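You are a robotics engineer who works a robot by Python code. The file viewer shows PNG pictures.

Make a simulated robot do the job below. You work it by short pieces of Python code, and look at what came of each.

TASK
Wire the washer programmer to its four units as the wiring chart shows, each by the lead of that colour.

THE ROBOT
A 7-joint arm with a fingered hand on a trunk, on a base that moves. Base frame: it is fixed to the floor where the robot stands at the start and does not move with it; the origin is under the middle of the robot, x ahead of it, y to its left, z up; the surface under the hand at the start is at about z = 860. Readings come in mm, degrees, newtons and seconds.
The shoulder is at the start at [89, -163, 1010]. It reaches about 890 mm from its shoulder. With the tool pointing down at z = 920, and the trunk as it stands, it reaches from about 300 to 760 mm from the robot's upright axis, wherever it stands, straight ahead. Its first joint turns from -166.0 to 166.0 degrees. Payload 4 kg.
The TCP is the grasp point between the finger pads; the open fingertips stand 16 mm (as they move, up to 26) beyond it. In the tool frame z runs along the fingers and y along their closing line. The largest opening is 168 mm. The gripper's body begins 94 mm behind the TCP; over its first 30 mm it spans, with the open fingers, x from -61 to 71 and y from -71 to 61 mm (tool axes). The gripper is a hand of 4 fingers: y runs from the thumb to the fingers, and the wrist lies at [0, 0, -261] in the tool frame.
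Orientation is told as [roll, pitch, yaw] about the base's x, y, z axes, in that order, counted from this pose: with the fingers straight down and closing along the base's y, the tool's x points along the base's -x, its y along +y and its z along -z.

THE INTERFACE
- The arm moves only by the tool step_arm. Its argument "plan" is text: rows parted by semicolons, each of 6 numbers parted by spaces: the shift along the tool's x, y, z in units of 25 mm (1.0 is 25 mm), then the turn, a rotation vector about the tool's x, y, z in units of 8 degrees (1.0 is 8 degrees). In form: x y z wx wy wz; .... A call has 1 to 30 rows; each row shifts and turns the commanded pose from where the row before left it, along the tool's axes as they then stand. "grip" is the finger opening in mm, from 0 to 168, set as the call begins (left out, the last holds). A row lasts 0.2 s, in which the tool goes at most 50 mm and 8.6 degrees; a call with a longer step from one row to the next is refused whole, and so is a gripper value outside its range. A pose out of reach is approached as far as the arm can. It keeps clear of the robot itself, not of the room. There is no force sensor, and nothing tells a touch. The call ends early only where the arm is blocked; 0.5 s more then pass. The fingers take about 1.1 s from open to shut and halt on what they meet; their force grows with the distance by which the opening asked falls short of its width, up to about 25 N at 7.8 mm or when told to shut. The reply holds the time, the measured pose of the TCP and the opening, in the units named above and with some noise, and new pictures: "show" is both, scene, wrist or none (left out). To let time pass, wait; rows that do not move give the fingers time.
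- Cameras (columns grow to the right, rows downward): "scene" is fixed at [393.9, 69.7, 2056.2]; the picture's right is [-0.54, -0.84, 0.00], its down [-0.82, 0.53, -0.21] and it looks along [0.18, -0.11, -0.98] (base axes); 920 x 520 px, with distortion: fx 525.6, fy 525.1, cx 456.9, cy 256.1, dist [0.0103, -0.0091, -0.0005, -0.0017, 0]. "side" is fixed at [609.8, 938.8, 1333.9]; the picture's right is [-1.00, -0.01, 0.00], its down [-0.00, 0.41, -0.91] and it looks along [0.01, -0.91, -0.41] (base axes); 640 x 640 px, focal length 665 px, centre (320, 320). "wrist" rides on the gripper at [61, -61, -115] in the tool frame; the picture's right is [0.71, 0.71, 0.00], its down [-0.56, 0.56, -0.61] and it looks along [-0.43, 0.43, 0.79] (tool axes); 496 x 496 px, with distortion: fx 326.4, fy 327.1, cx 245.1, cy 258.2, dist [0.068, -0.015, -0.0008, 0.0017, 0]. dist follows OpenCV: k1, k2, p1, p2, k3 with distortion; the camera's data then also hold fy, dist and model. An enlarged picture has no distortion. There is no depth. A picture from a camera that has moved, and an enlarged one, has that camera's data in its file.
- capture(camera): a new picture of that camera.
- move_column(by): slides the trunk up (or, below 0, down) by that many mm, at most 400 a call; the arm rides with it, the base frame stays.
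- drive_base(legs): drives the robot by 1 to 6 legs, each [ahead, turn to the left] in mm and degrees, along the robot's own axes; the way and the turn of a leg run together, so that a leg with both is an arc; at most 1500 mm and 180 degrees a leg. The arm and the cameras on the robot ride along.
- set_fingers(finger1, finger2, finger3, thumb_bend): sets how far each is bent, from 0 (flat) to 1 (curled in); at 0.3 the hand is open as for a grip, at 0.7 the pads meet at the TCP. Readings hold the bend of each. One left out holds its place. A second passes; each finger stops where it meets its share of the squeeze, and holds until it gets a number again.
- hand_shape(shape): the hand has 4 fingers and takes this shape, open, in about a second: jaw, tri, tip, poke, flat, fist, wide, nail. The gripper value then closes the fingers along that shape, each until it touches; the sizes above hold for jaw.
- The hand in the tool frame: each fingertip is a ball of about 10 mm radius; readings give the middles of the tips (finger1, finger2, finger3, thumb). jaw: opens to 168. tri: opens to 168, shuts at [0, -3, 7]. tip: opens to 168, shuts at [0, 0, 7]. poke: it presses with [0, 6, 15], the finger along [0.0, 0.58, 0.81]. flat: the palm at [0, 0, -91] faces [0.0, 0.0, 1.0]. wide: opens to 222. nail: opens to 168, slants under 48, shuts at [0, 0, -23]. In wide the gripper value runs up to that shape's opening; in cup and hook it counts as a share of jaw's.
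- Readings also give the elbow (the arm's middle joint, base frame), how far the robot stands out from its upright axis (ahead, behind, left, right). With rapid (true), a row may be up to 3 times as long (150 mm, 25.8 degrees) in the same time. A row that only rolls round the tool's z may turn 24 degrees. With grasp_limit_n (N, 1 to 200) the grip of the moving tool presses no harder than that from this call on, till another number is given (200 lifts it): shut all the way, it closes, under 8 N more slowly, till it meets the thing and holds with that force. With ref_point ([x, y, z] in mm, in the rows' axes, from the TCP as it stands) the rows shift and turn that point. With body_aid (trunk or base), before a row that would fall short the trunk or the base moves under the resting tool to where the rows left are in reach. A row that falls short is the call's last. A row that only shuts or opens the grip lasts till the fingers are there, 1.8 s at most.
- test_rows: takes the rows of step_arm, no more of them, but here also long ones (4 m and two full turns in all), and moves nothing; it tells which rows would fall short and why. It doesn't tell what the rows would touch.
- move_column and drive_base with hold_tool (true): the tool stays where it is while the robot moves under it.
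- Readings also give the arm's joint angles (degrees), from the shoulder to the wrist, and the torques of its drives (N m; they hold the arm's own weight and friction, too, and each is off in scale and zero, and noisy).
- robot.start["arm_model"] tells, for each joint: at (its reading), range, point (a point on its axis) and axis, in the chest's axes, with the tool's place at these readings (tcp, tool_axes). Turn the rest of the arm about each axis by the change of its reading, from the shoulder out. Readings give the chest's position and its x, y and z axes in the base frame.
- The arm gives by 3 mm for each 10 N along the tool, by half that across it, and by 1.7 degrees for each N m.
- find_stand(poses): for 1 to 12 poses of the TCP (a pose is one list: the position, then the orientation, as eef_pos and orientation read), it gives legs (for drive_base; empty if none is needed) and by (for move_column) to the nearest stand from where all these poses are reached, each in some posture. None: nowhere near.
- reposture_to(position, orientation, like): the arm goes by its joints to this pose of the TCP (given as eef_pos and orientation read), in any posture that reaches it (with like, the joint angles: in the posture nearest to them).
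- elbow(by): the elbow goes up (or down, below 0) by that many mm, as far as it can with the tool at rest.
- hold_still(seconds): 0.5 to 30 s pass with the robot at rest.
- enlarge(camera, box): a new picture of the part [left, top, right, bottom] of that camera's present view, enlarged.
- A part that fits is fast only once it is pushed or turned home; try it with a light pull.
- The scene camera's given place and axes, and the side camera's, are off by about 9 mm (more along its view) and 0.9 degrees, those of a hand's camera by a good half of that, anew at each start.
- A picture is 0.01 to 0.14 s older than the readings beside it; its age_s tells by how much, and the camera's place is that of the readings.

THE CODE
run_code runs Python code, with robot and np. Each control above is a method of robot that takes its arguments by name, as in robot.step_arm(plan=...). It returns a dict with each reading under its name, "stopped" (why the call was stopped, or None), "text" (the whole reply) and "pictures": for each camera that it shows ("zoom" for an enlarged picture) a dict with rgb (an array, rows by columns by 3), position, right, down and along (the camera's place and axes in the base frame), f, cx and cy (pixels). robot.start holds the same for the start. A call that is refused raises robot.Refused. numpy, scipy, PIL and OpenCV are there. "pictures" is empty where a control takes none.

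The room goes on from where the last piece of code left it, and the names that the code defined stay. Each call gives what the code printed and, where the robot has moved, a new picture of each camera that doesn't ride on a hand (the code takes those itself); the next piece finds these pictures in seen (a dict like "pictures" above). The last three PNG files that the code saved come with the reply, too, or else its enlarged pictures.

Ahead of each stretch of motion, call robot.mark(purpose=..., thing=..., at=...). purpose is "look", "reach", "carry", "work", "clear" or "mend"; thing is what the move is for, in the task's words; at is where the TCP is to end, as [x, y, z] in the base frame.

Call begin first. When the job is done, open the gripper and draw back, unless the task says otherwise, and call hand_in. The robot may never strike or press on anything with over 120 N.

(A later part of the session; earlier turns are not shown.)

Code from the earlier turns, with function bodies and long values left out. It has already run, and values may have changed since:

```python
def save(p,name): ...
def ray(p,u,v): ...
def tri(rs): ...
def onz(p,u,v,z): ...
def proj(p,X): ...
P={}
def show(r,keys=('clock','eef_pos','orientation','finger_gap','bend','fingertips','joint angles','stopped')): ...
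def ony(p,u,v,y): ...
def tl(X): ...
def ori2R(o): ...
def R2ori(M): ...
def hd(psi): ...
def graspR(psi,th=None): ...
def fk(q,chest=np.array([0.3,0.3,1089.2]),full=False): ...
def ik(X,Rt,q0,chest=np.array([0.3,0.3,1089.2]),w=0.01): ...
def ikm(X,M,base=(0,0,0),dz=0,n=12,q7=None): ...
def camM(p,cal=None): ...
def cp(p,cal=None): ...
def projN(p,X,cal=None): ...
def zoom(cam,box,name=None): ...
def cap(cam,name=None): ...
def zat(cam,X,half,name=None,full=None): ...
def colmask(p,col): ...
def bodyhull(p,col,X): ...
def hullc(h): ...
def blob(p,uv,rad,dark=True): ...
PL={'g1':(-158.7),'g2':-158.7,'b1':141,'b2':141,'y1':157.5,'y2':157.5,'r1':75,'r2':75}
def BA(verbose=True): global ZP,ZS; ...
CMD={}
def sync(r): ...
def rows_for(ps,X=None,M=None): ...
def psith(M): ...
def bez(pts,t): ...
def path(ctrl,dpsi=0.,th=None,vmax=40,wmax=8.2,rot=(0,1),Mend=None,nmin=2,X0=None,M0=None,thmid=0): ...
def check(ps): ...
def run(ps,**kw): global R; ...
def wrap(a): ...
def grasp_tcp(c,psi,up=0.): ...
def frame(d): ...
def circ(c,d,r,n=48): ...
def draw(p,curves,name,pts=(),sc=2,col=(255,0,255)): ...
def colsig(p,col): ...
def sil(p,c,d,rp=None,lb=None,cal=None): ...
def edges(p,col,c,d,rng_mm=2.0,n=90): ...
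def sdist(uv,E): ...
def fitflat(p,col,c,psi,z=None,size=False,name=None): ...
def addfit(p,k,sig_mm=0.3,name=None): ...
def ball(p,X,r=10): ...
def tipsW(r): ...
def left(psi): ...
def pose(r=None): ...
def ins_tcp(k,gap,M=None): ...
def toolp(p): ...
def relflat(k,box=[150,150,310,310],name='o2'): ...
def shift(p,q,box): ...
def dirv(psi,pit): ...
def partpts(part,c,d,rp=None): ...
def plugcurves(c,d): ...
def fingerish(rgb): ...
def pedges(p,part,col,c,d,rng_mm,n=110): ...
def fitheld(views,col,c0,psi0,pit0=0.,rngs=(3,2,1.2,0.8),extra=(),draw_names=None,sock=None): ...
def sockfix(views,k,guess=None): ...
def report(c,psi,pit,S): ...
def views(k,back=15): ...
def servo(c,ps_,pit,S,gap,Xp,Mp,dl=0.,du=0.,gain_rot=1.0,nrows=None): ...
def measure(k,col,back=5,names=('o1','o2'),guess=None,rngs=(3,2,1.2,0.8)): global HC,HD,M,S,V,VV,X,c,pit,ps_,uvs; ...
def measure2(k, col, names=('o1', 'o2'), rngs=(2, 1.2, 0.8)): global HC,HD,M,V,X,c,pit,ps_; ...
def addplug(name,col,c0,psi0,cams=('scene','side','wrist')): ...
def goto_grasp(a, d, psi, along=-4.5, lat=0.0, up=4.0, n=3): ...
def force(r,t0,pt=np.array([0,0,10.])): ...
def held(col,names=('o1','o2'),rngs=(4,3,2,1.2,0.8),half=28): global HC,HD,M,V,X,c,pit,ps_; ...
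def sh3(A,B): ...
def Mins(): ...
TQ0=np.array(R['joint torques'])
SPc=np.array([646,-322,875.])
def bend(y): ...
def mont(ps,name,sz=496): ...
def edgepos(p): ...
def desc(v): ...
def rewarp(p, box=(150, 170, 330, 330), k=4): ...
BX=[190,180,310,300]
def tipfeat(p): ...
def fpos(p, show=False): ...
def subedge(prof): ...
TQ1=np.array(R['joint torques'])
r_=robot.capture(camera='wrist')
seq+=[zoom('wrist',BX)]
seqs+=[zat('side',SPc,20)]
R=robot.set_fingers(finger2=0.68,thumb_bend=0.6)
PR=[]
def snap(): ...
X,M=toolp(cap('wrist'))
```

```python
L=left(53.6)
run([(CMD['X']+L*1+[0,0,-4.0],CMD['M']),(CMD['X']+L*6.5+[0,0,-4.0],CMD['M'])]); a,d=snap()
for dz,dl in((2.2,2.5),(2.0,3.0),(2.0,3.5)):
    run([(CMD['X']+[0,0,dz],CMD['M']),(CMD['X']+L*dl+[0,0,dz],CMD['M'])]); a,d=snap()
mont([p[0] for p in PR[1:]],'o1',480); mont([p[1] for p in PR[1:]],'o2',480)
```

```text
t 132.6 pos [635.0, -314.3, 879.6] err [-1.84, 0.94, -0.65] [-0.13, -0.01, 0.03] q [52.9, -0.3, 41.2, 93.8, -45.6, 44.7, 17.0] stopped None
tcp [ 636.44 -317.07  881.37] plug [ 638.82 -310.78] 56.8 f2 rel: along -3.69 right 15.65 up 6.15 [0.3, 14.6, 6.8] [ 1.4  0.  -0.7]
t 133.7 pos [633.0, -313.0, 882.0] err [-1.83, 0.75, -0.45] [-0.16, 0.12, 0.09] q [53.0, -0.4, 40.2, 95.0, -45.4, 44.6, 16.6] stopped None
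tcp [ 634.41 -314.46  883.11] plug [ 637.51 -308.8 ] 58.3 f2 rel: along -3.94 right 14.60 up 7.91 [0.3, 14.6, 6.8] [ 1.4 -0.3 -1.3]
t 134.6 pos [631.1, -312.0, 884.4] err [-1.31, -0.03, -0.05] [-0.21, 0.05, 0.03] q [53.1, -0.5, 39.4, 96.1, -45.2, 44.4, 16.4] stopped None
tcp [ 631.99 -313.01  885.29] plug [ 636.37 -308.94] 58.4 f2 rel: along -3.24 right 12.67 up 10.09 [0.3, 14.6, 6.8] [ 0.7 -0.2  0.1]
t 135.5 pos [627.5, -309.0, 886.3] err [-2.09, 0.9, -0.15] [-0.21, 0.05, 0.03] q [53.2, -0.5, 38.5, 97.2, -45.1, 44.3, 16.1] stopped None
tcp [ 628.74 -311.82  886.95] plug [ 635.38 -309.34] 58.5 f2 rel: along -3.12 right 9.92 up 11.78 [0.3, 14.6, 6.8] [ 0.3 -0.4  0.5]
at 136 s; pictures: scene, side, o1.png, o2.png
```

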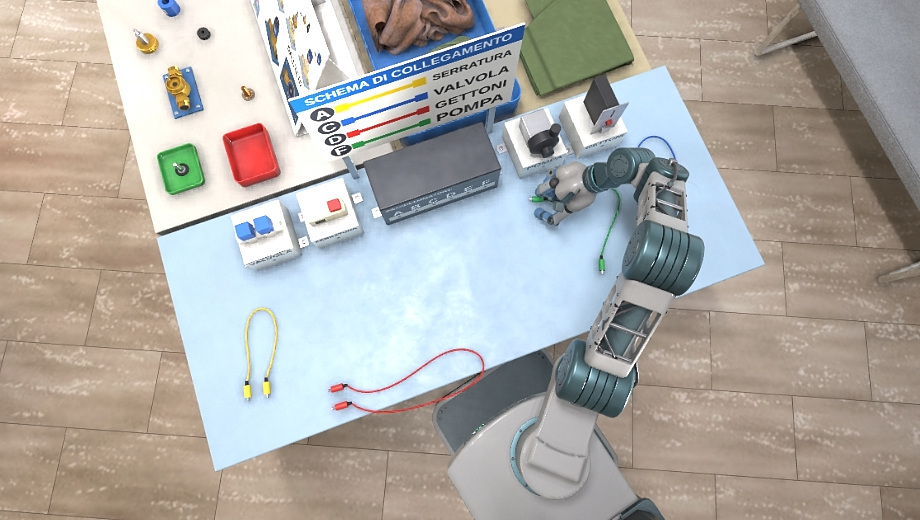

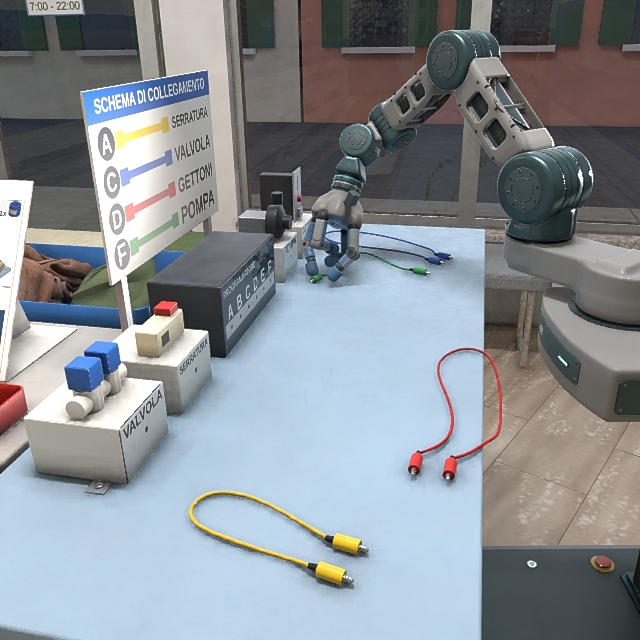

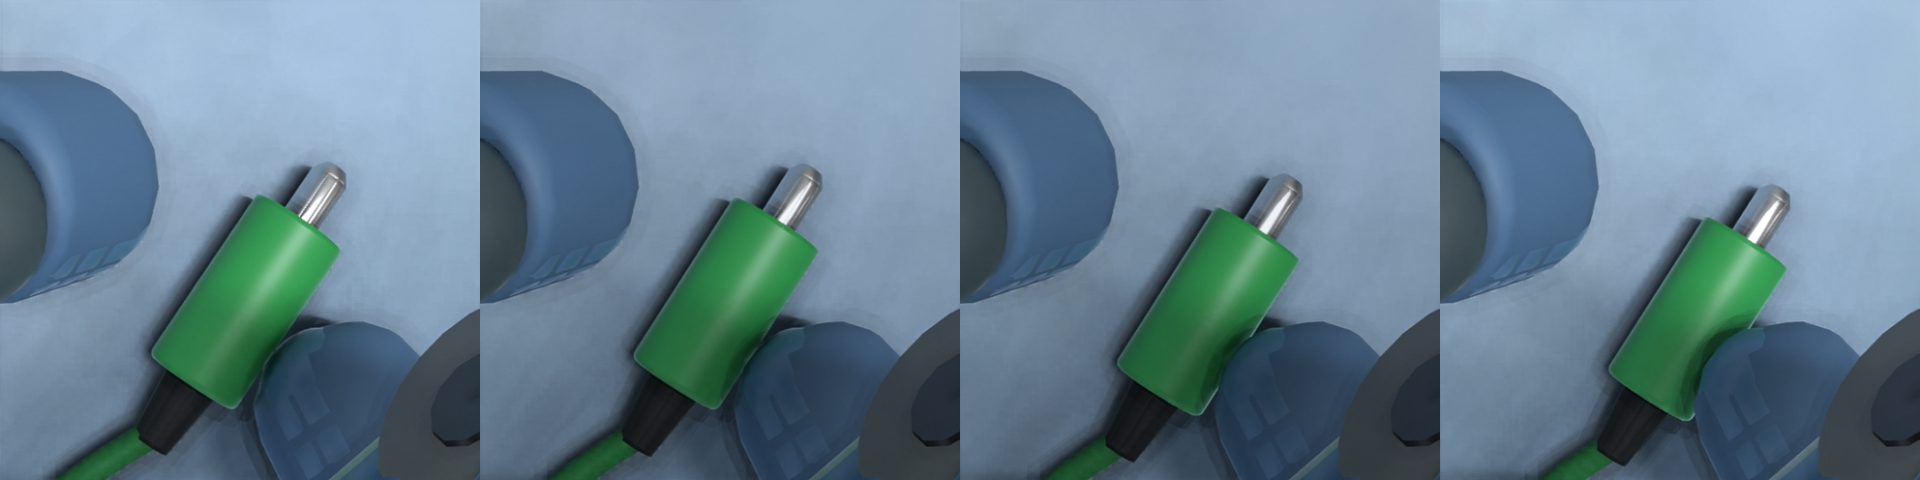

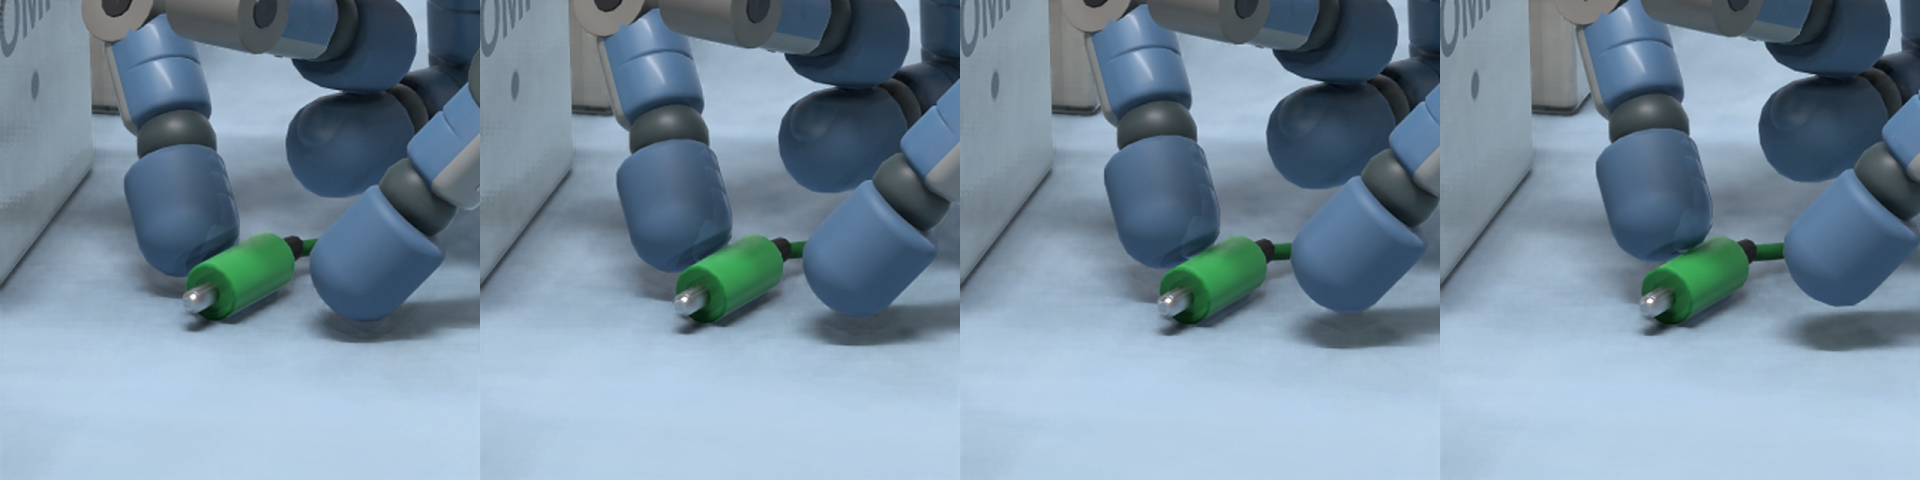

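```python
a,d=relflat('g1',[170,160,330,320],None)
robot.mark(purpose='mend',thing='green lead plug',at=(CMD['X']+[0,0,-8]).tolist())
ps=goto_grasp(a,d,a[1]-1,along=-4.5,lat=-4.7,up=3.9,n=2); ps[0]=(np.r_[ps[0][0][:2],CMD['X'][2]],ps[0][1])
run(ps); print(force(R,TQ0))
R=robot.set_fingers(finger2=0.69,thumb_bend=0.64); print(R['fingertips'])
a,d=relflat('g1',[170,160,330,320],None)
TQ1=np.array(R['joint torques']); SPc=np.array([634,-313,875.])
wa=zoom('wrist',BX); sa=zat('side',SPc,20)
R=robot.set_fingers(thumb_bend=0.695); print(R['clock'],R['fingertips'],R['bend'],force(R,TQ1))
wb_=zoom('wrist',BX); sb=zat('side',SPc,20); print(toolp(wb_)[0])
R=robot.hold_still(seconds=0.5); print(R['clock'],R['fingertips'],R['bend'],force(R,TQ1))
wc=zoom('wrist',BX); sc_=zat('side',SPc,20); print(toolp(wc)[0])
mont([wa,wb_,wc],'o1',600); mont([sa,sb,sc_],'o2',600)
```

```text
g1 [ 635.39 -309.35  869.27] 58.4 (76, 0.09959299230232567) pinch rel: along -1.9 left 4.0 up 11.7 psi tool 53.6 tcp [ 628.74 -311.82  886.95]
t 136.5 pos [632.9, -317.1, 878.2] err [-3.0, -0.29, -0.43] [-0.12, 0.18, -0.08] q [53.0, -0.3, 43.2, 90.6, -47.3, 47.6, 15.5] stopped None
[ 0.9 -0.  -0.7]
[[-22.9, -0.3, -52.0], [-0.8, 11.7, 6.7], [-20.4, 0.8, -25.2], [0.7, -20.8, 7.3]]
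g1 [ 633.87 -307.4   869.27] 59.6 (78, 0.11522698206340737) pinch rel: along -5.1 left -4.5 up 3.7 psi tool 57.3 tcp [ 633.14 -317.21  878.91]
138.7 [[-22.9, -0.3, -52.0], [0.2, 8.3, 5.0], [-20.4, 0.8, -25.2], [-0.1, -19.0, 7.2]] [1.0, 0.71, 0.72, 0.66] [ 0.3 -0.3  1.6]
[ 632.96 -317.02  878.66]
139.4 [[-22.9, -0.3, -52.0], [0.2, 14.7, 8.1], [-20.4, 0.8, -25.2], [-0.1, -14.0, 5.2]] [1.0, 0.67, 0.72, 0.67] [-1.4  0.5  3.2]
[ 633.6  -318.07  880.42]
at 140 s; pictures: scene, side, o1.png, o2.png
```

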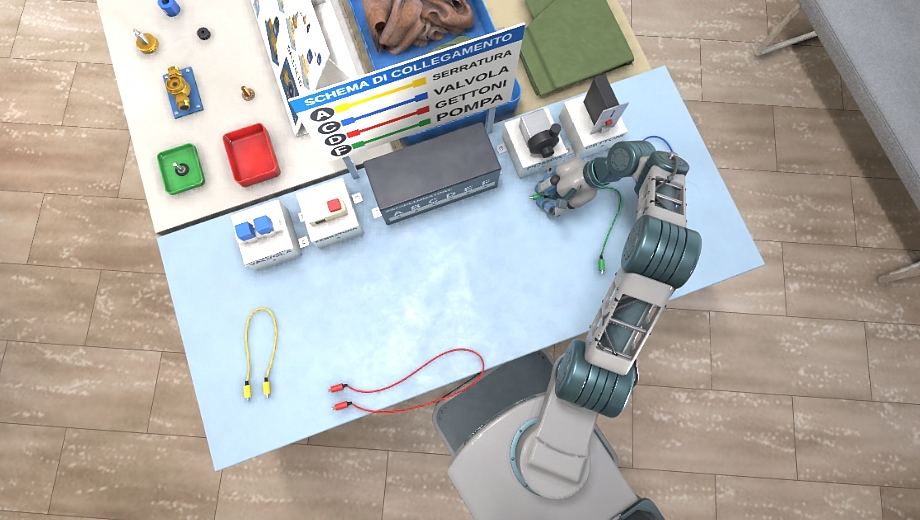

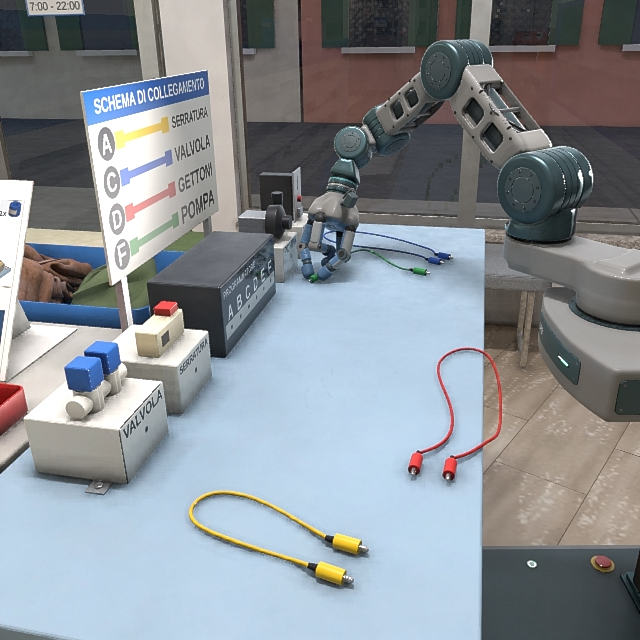

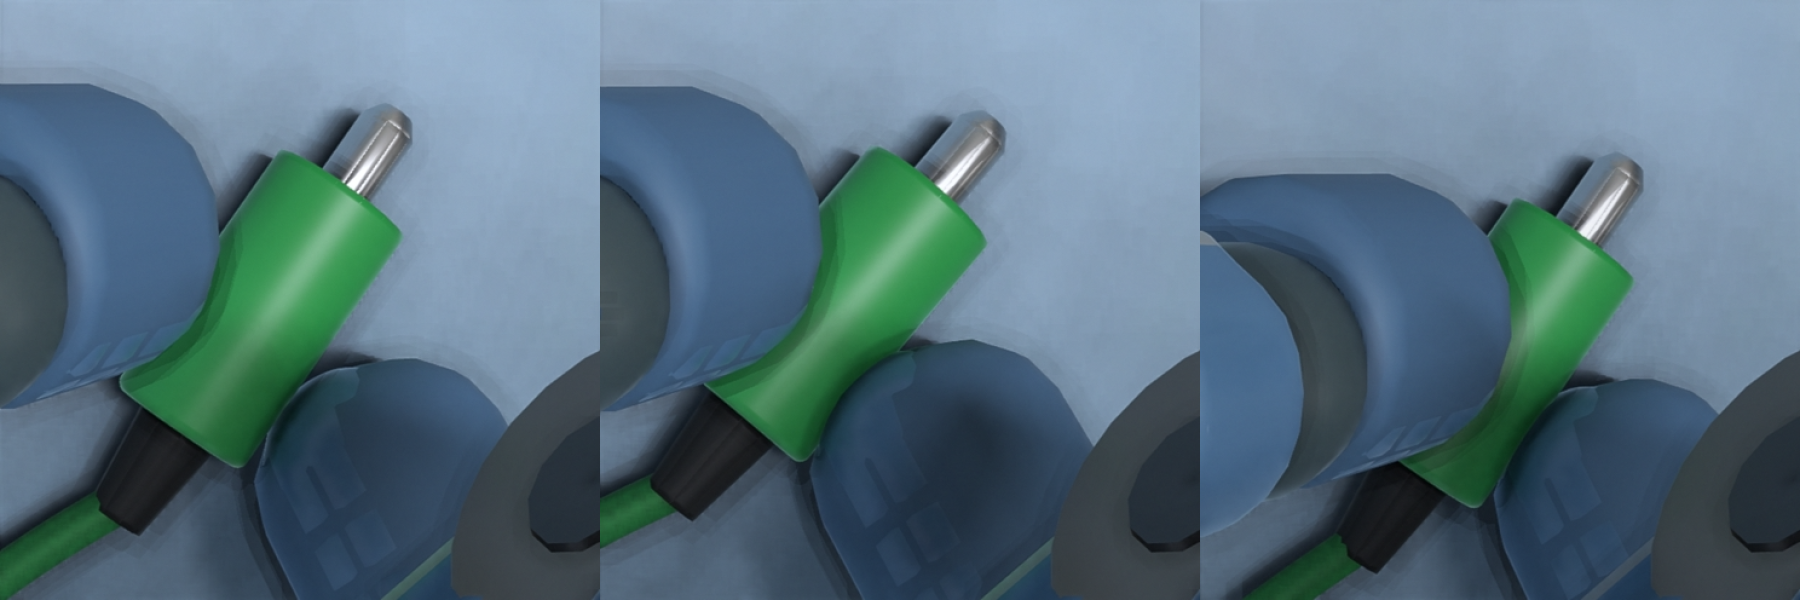

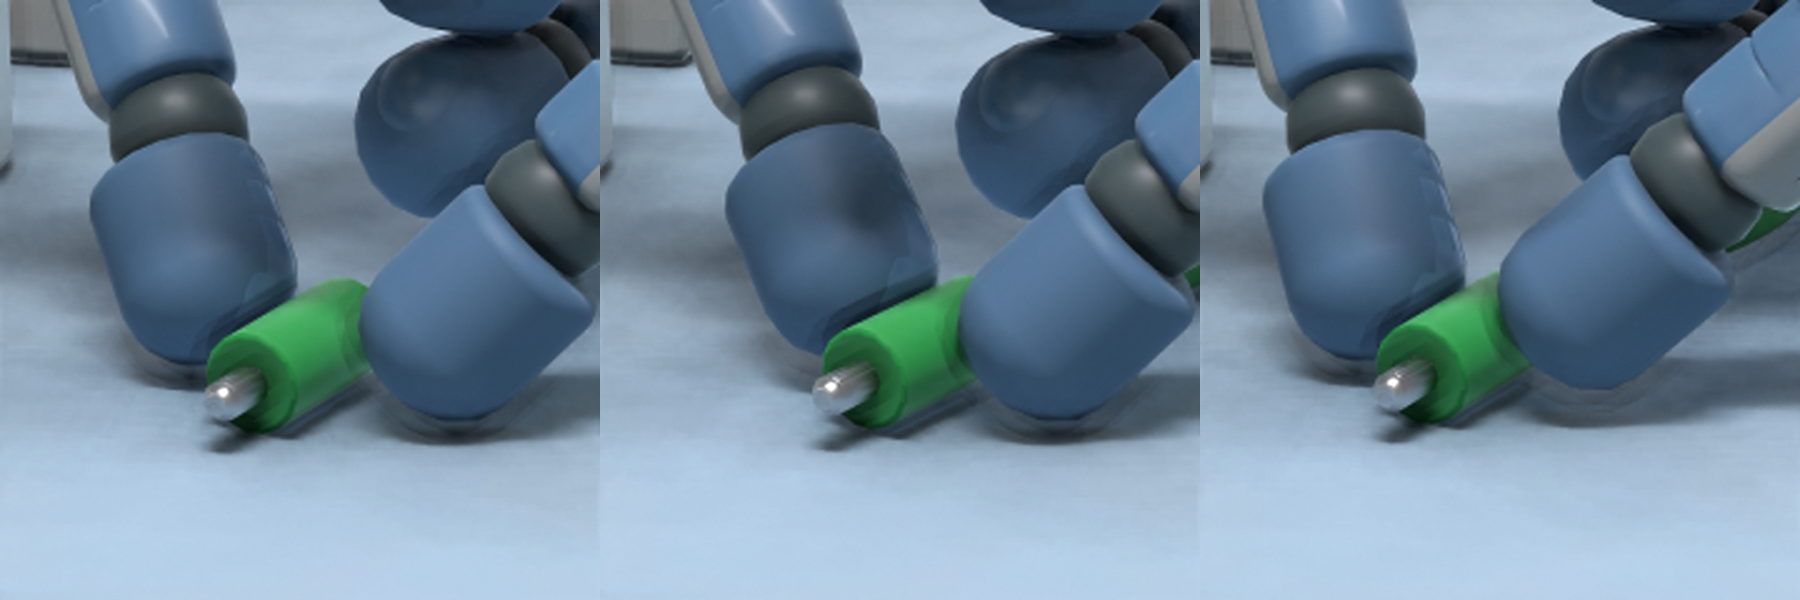

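```python
R=robot.step_arm(plan='0 0 0 0 0 0',grasp_limit_n=7); print(R['clock'],R['fingertips'][1],R['fingertips'][3],force(R,TQ1))
seq=[]; seqs=[]
for i in range(3):
    R=robot.hold_still(seconds=0.6); print(R['clock'],R['fingertips'][1],R['fingertips'][3],R['bend'],force(R,TQ1))
    seq.append(zoom('wrist',BX)); seqs.append(zat('side',SPc,20)); print(toolp(seq[-1])[0])
mont(seq,'o1',600); mont(seqs,'o2',600)
```

```text
140.4 [0.3, 16.2, 8.5] [-0.1, -9.9, 6.1] [-2.2  0.6  4.9]
141.0 [0.3, 16.2, 8.5] [-0.1, -9.9, 6.1] [1.0, 0.66, 0.72, 0.71] [-2.4  0.6  5.4]
[ 633.32 -318.24  880.87]
141.6 [0.3, 16.2, 8.5] [-0.1, -9.9, 6.1] [1.0, 0.66, 0.72, 0.71] [-2.5  0.6  5.2]
[ 633.31 -318.24  880.87]
142.2 [0.3, 16.2, 8.5] [-0.1, -9.9, 6.1] [1.0, 0.66, 0.72, 0.71] [-2.5  0.5  5.2]
[ 633.31 -318.24  880.87]
at 142 s; pictures: scene, side, o1.png, o2.png
```

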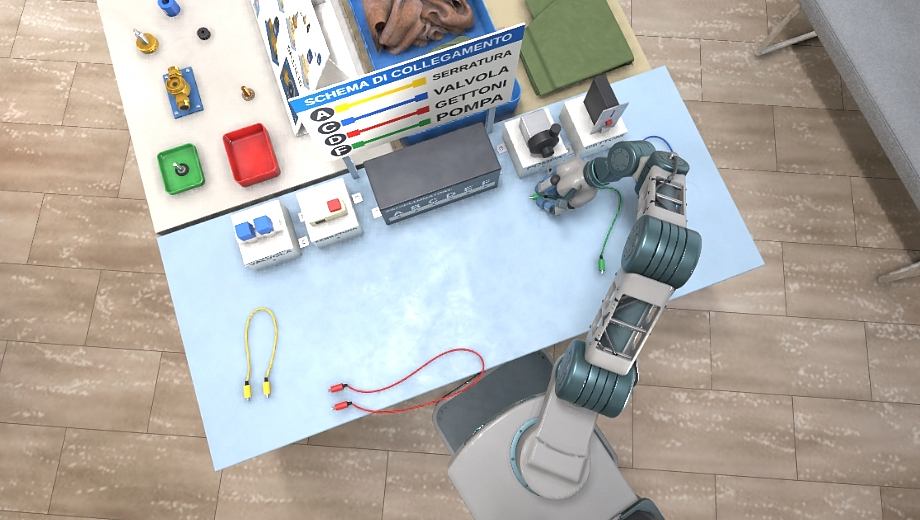

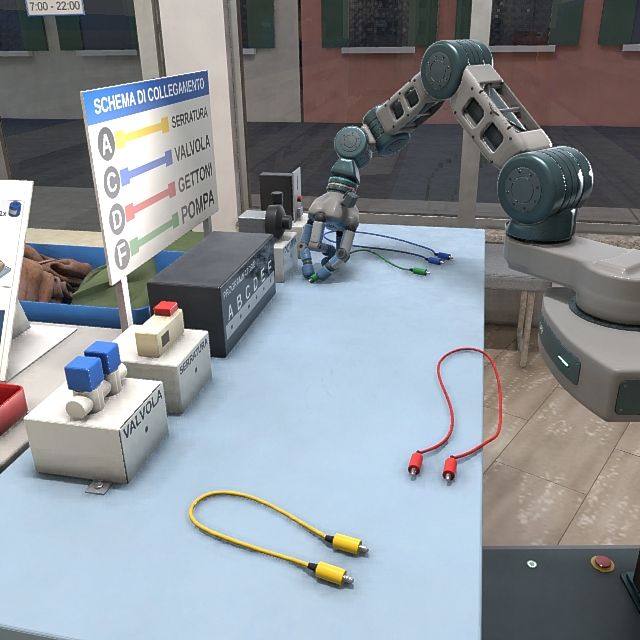

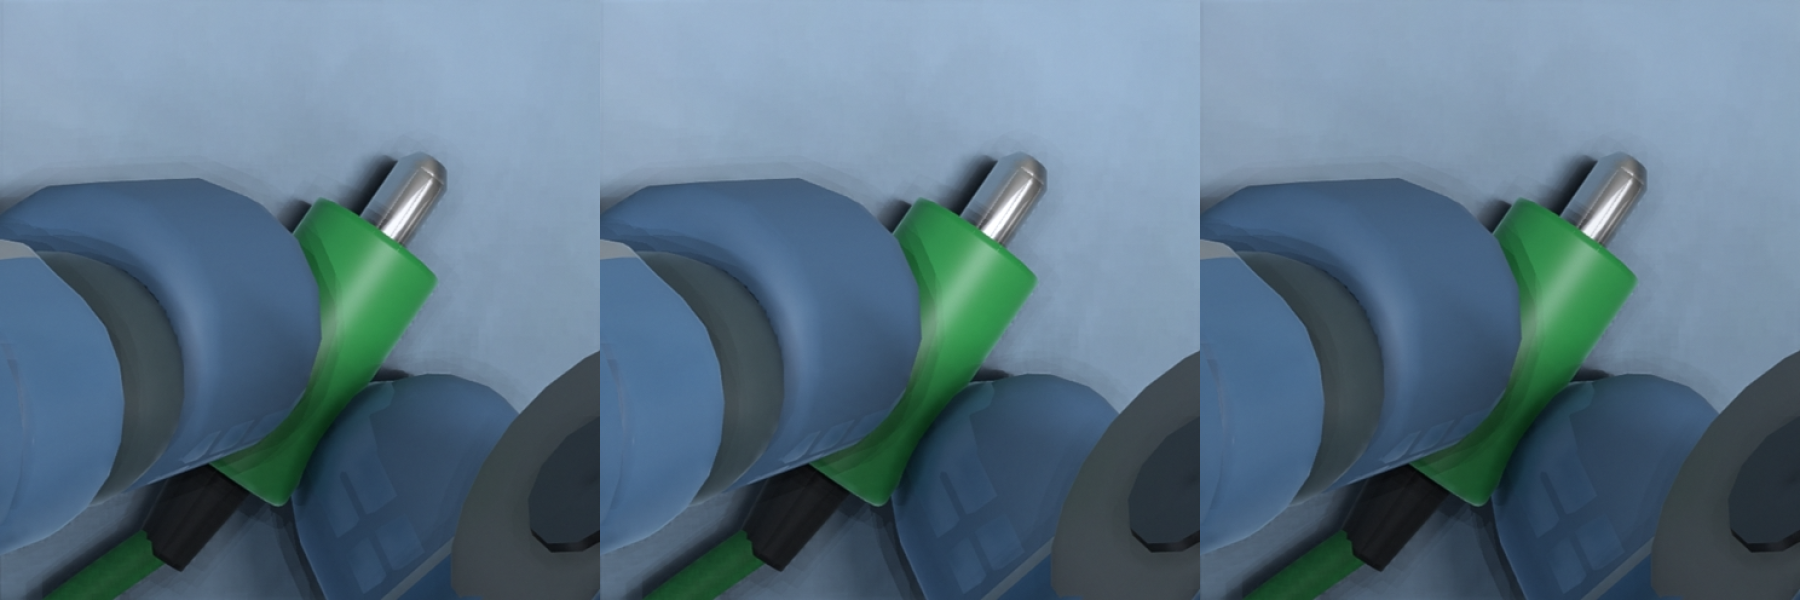

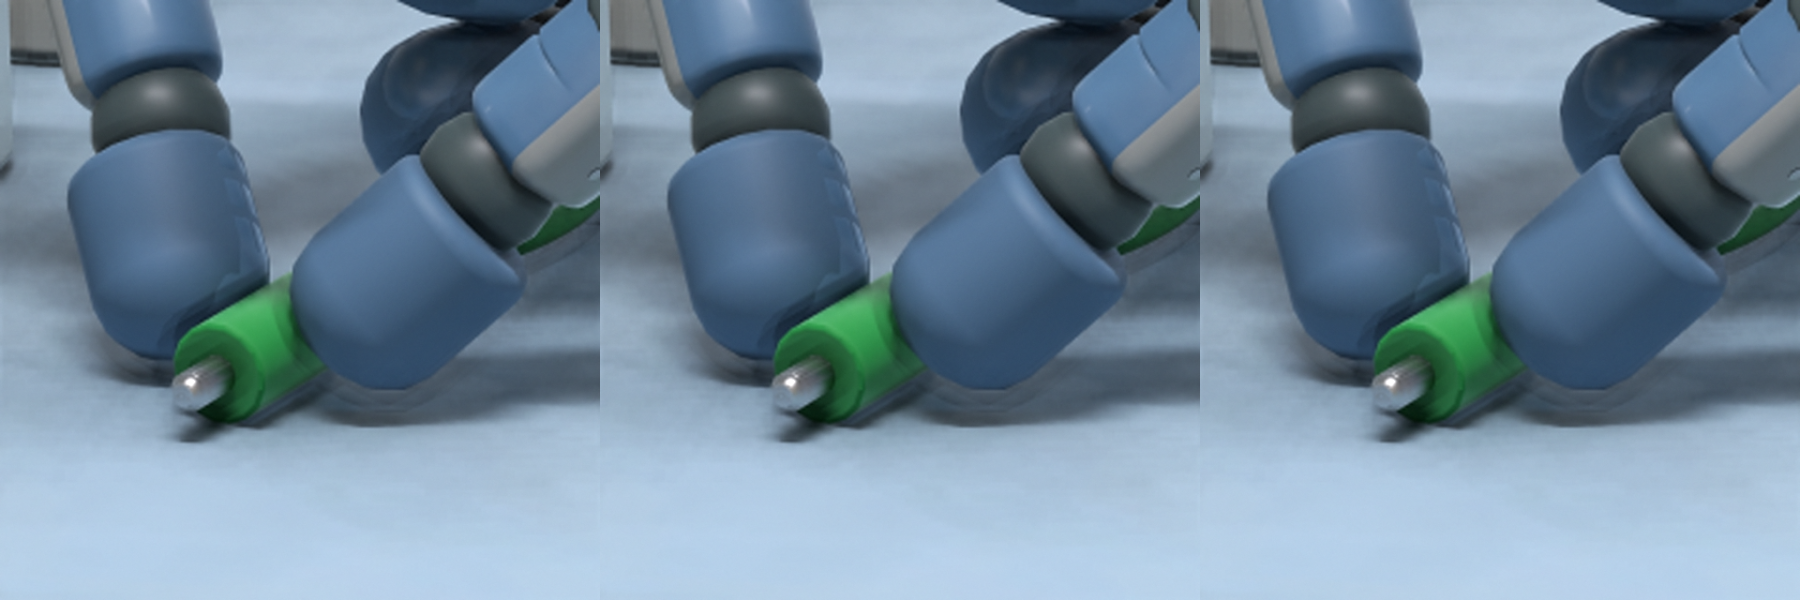

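```python
seq=seq[-1:]; seqs=seqs[-1:]
robot.mark(purpose='carry',thing='green lead plug',at=(CMD['X']+[0,0,9]).tolist())
run([(CMD['X']+[0,0,9.],CMD['M'])]); print(R['fingertips'])
seq+=[zoom('wrist',BX)]; seqs+=[zat('side',SPc,20)]
for i in range(1):
    R=robot.hold_still(seconds=0.5); print(R['clock'],R['fingertips'],R['bend'])
    seq.append(zoom('wrist',BX)); seqs.append(zat('side',SPc,20)); print(toolp(seq[-1])[0])
mont(seq,'o1',600); mont(seqs,'o2',600)
```

```text
t 142.9 pos [634.3, -317.6, 887.3] err [-1.6, -0.79, -0.33] [-0.25, 0.16, -0.14] q [52.8, -0.1, 42.1, 90.4, -48.3, 48.5, 16.9] stopped None
[[-22.9, -0.3, -52.0], [-0.1, 12.5, 6.8], [-20.4, 0.8, -25.2], [-0.5, -4.6, 3.8]]
143.4 [[-22.9, -0.3, -52.0], [-0.2, 13.5, 7.0], [-20.4, 0.8, -25.2], [-0.5, -4.6, 3.8]] [1.0, 0.68, 0.72, 0.72]
[ 634.15 -318.14  888.56]
at 143 s; pictures: scene, side, o1.png, o2.png
```

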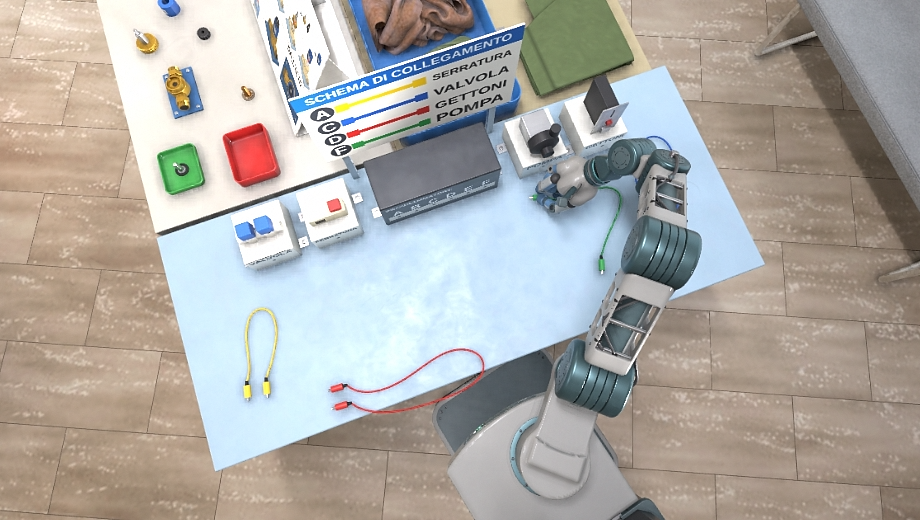

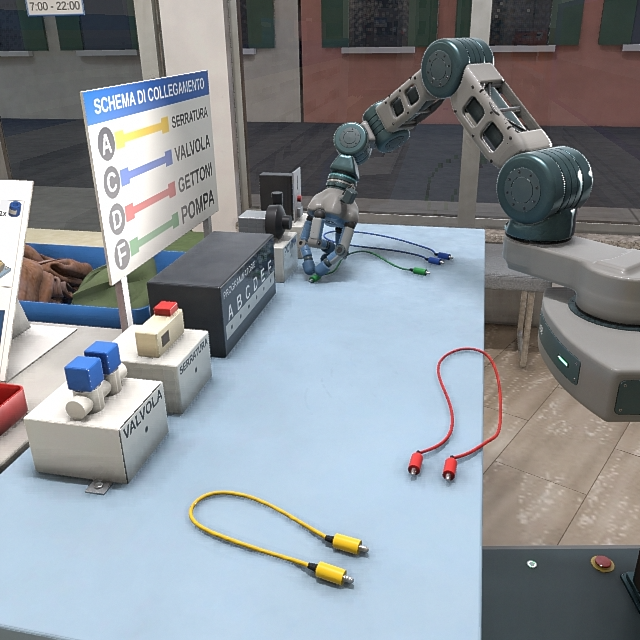

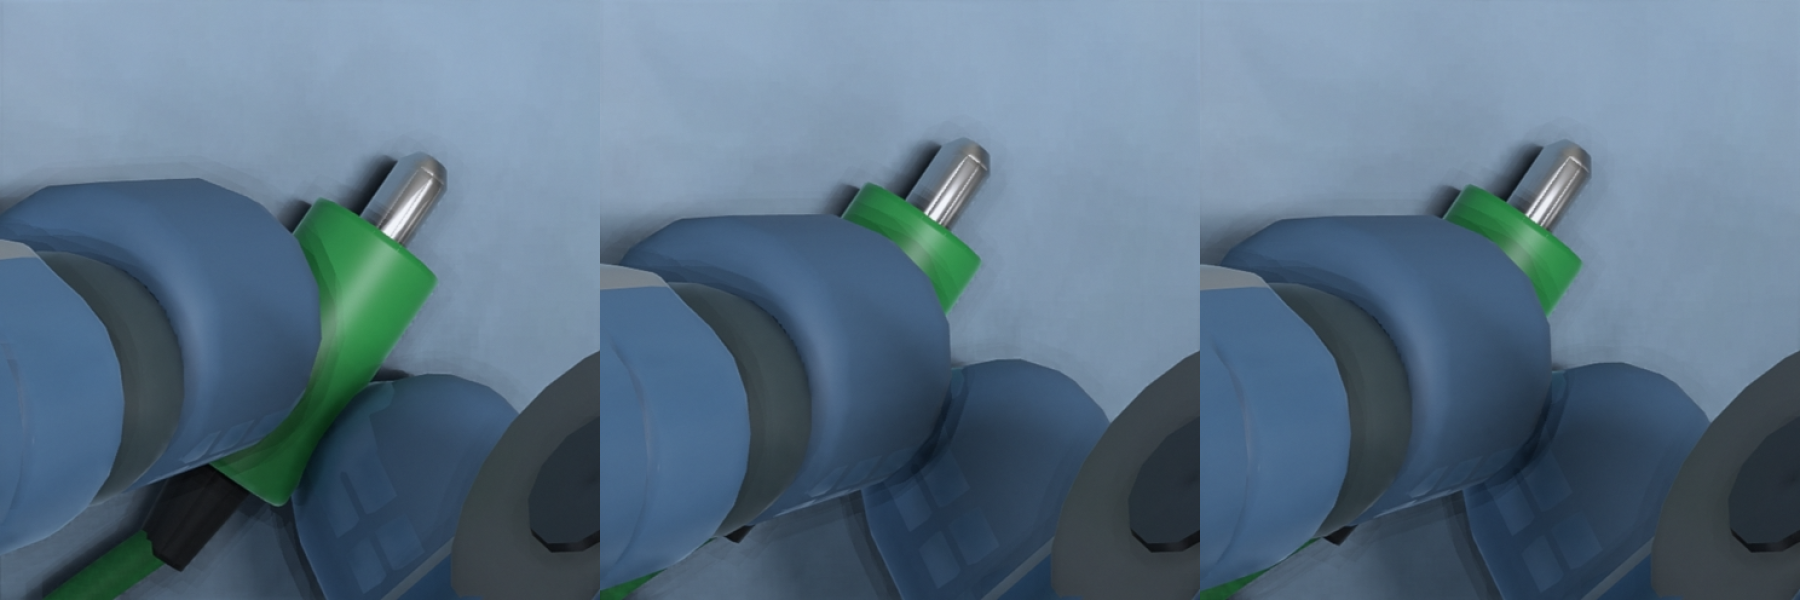

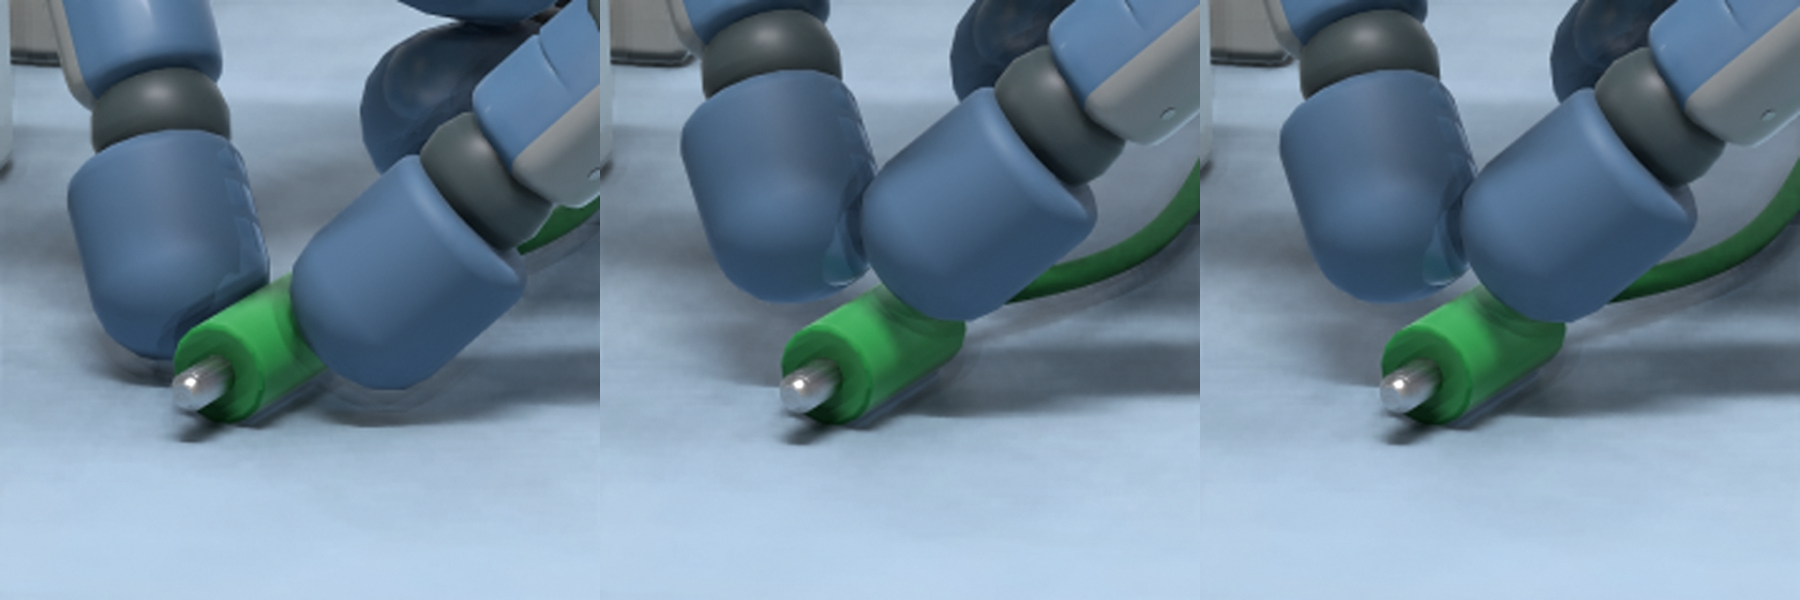

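```python
robot.mark(purpose='mend',thing='green lead plug',at=(CMD['X']+[0,0,-6]).tolist())
R=robot.set_fingers(finger2=0.68,thumb_bend=0.6); print(R['fingertips'])
R=robot.hold_still(seconds=0.8); print(R['fingertips'])
P['g1']=np.array([638.,-310,ZP]); PL['g1']=58; PR=[]
a,d=snap()
L=left(a[1]); dl=(-d@L)-0.6-12.0
run([(CMD['X']+L*dl,CMD['M'])],grasp_limit_n=200); a,d=snap()
run([(CMD['X']+[0,0,-(d[2]-10.5)-1.5],CMD['M']),(CMD['X']+[0,0,-(d[2]-10.5)-3.5],CMD['M'])]); a,d=snap()
for i in range(2):
    R=robot.hold_still(seconds=1.0); a,d=snap()
mont([p[0] for p in PR[1:]],'o1',480); mont([p[1] for p in PR[1:]],'o2',480)
```

```text
[[-22.9, -0.3, -52.0], [-0.2, 13.5, 7.0], [-20.4, 0.8, -25.2], [0.1, -14.3, 3.8]]
[[-22.9, -0.3, -52.0], [-0.2, 13.5, 7.0], [-20.4, 0.8, -25.2], [0.0, -24.0, 5.2]]
tcp [ 634.04 -318.24  888.45] plug [ 638.04 -312.37] 60.2 f2 rel: along -4.10 right 13.60 up 13.22 [-0.2, 13.5, 7.0] [ 0.7 -0.  -0.7]
t 145.9 pos [634.2, -317.5, 887.1] err [-0.83, -1.19, -0.53] [-0.21, 0.23, -0.08] q [52.9, -0.1, 42.1, 90.4, -48.3, 48.5, 16.8] stopped None
tcp [ 634.04 -318.24  888.45] plug [ 638.03 -312.37] 60.1 f2 rel: along -4.07 right 13.62 up 13.22 [-0.2, 13.5, 7.0] [ 0.8 -0.  -0.7]
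t 146.7 pos [634.0, -316.2, 881.1] err [-1.03, 0.11, -0.32] [-0.25, 0.16, -0.14] q [52.9, -0.1, 42.9, 90.5, -47.6, 47.9, 15.9] stopped None
tcp [ 634.66 -318.46  881.99] plug [ 638.41 -312.13] 59.9 f2 rel: along -4.32 right 14.08 up 6.76 [-0.3, 13.5, 7.3] [ 1.3 -0.   0.8]
tcp [ 634.58 -318.4   881.76] plug [ 637.45 -311.79] 59.2 f2 rel: along -3.94 right 15.03 up 6.52 [-0.3, 13.5, 7.3] [ 0.9 -0.2 -0.9]
tcp [ 634.59 -318.4   881.76] plug [ 637.43 -311.77] 59.1 f2 rel: along -3.93 right 15.07 up 6.53 [-0.3, 13.5, 7.3] [ 0.9 -0.  -0.8]
at 149 s; pictures: scene, side, o1.png, o2.png
```

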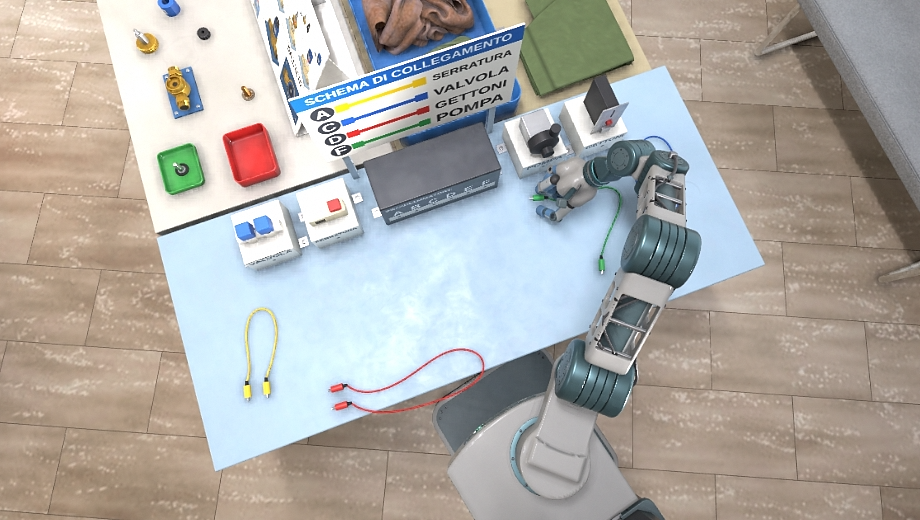

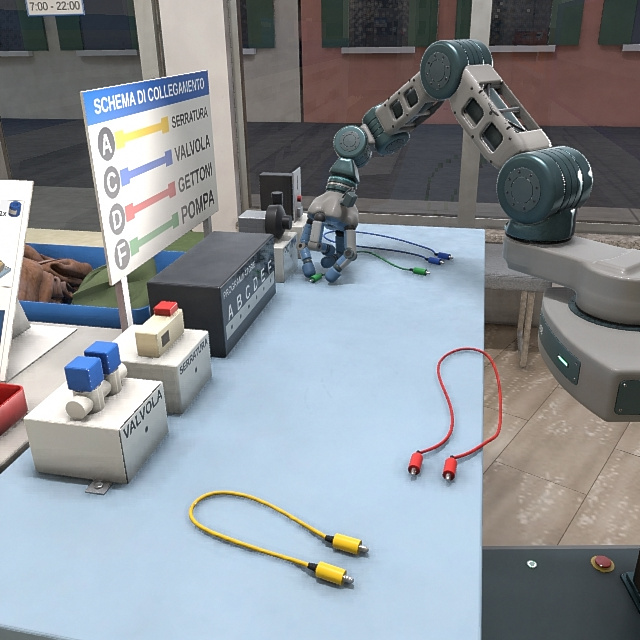

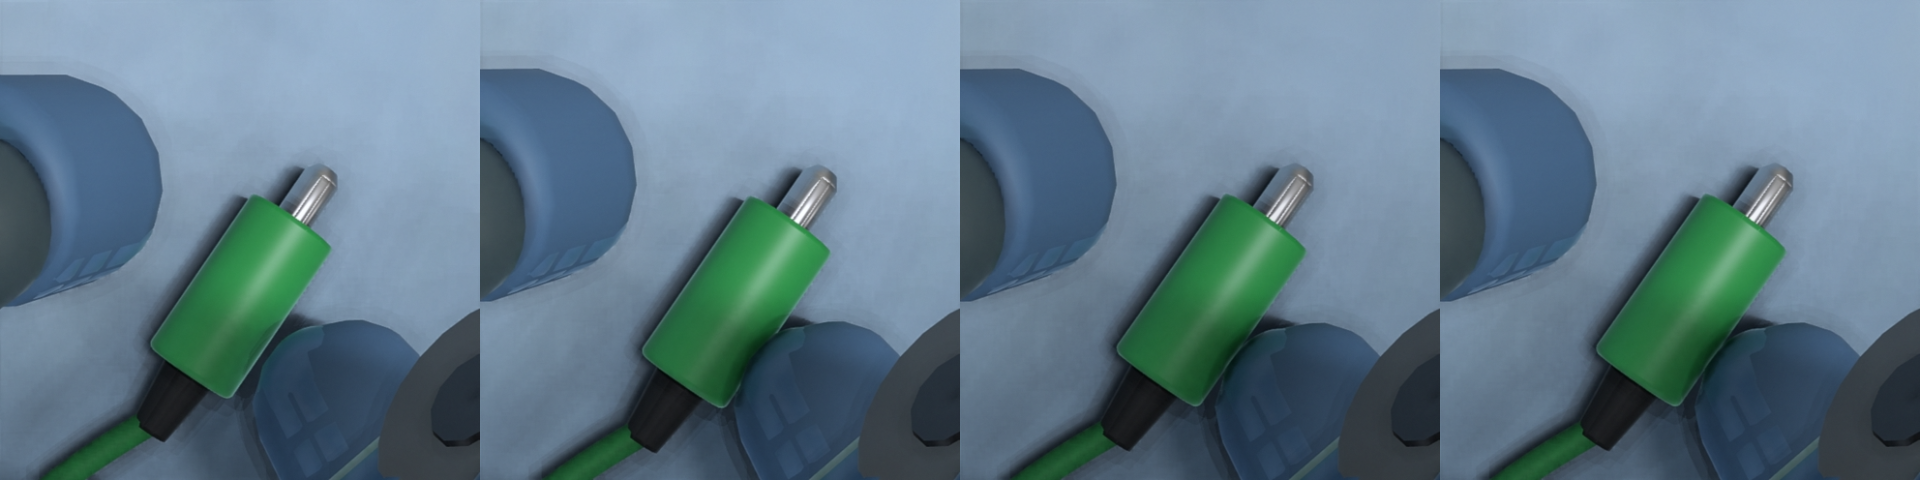

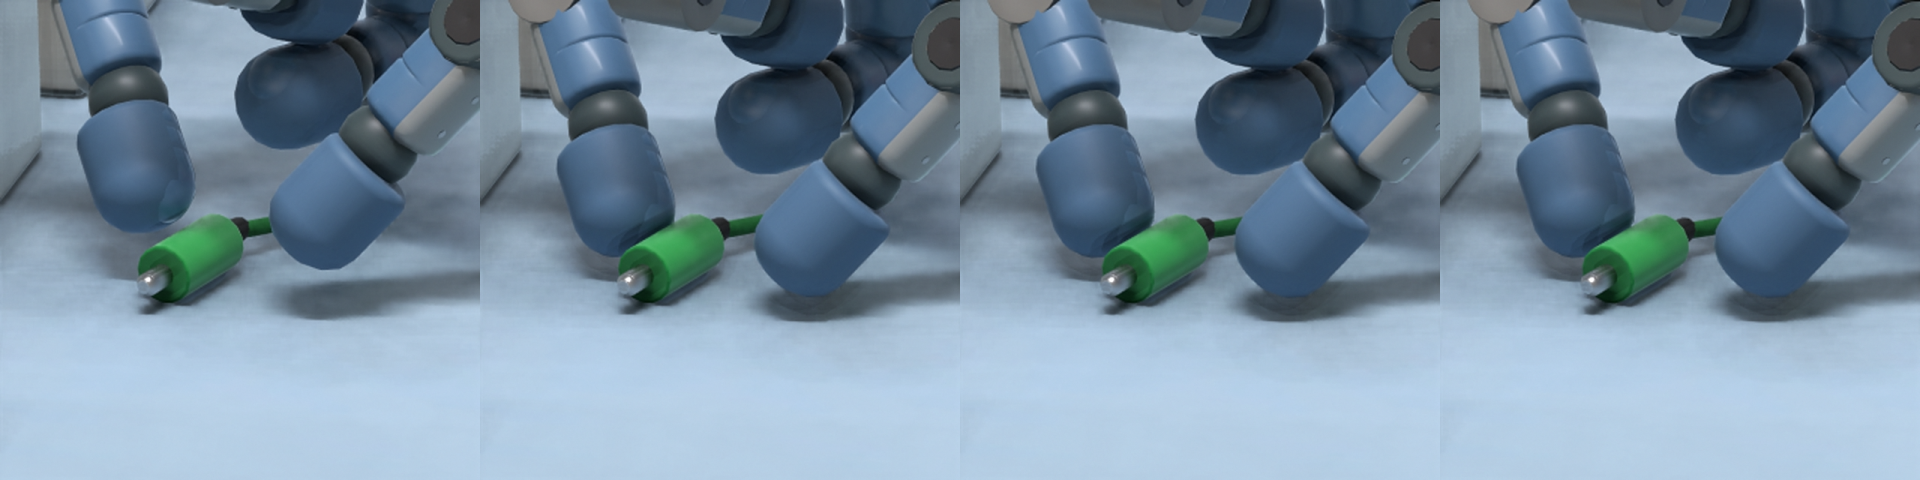

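```python
robot.mark(purpose='mend',thing='green lead plug',at=(CMD['X']+[0,0,-3.5]).tolist())
R=robot.set_fingers(finger2=0.655,thumb_bend=0.655); print(R['fingertips'])
a,d=relflat('g1',[170,160,330,320],None)
ps=goto_grasp(a,d,a[1]-0.5,along=-4.5,lat=-0.9,up=2.8,n=2)
run(ps,grasp_limit_n=6); print(R['fingertips'],force(R,TQ0))
a,d=relflat('g1',[170,160,330,320],None)
TQ1=np.array(R['joint torques'])
seq=[zoom('wrist',BX)]; seqs=[zat('side',SPc,20)]
R=robot.set_fingers(finger2=0.7,thumb_bend=0.7); print(R['clock'],R['fingertips'],R['bend'],force(R,TQ1))
seq+=[zoom('wrist',BX)]; seqs+=[zat('side',SPc,20)]
R=robot.hold_still(seconds=1.0); print(R['clock'],R['fingertips'],R['bend'],force(R,TQ1))
seq+=[zoom('wrist',BX)]; seqs+=[zat('side',SPc,20)]; print(toolp(seq[-1])[0])
mont(seq,'o1',600); mont(seqs,'o2',600)
```

```text
[[-22.9, -0.3, -52.0], [0.4, 20.5, 7.8], [-20.4, 0.8, -25.2], [-0.2, -20.1, 6.9]]
g1 [ 637.68 -311.93  869.27] 59.1 (90, 0.1437252995905427) pinch rel: along -3.5 left -0.8 up 6.5 psi tool 57.2 tcp [ 634.58 -318.4   881.76]
t 150.5 pos [632.7, -317.3, 878.6] err [-1.98, 0.0, 0.91] [-0.04, -0.07, 0.05] q [52.9, -0.2, 43.7, 89.7, -47.8, 48.4, 14.9] stopped None
[[-22.9, -0.3, -52.0], [0.4, 20.5, 7.8], [-20.4, 0.8, -25.2], [-0.2, -20.1, 6.9]] [1.8 0.8 1.6]
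g1 [ 637.33 -311.79  869.27] 59.3 (90, 0.11234521743027609) pinch rel: along -4.1 left 0.4 up 4.6 psi tool 58.6 tcp [ 632.97 -318.21  879.81]
151.9 [[-22.9, -0.3, -52.0], [0.0, 19.8, 6.9], [-20.4, 0.8, -25.2], [-0.4, -15.5, 7.0]] [1.0, 0.66, 0.72, 0.67] [-0.  -0.5  0.5]
152.9 [[-22.9, -0.3, -52.0], [0.0, 19.8, 6.9], [-20.4, 0.8, -25.2], [0.0, -13.2, 7.1]] [1.0, 0.66, 0.72, 0.68] [-0.3 -0.5  0.3]
[ 632.66 -318.57  879.81]
at 153 s; pictures: scene, side, o1.png, o2.png
```

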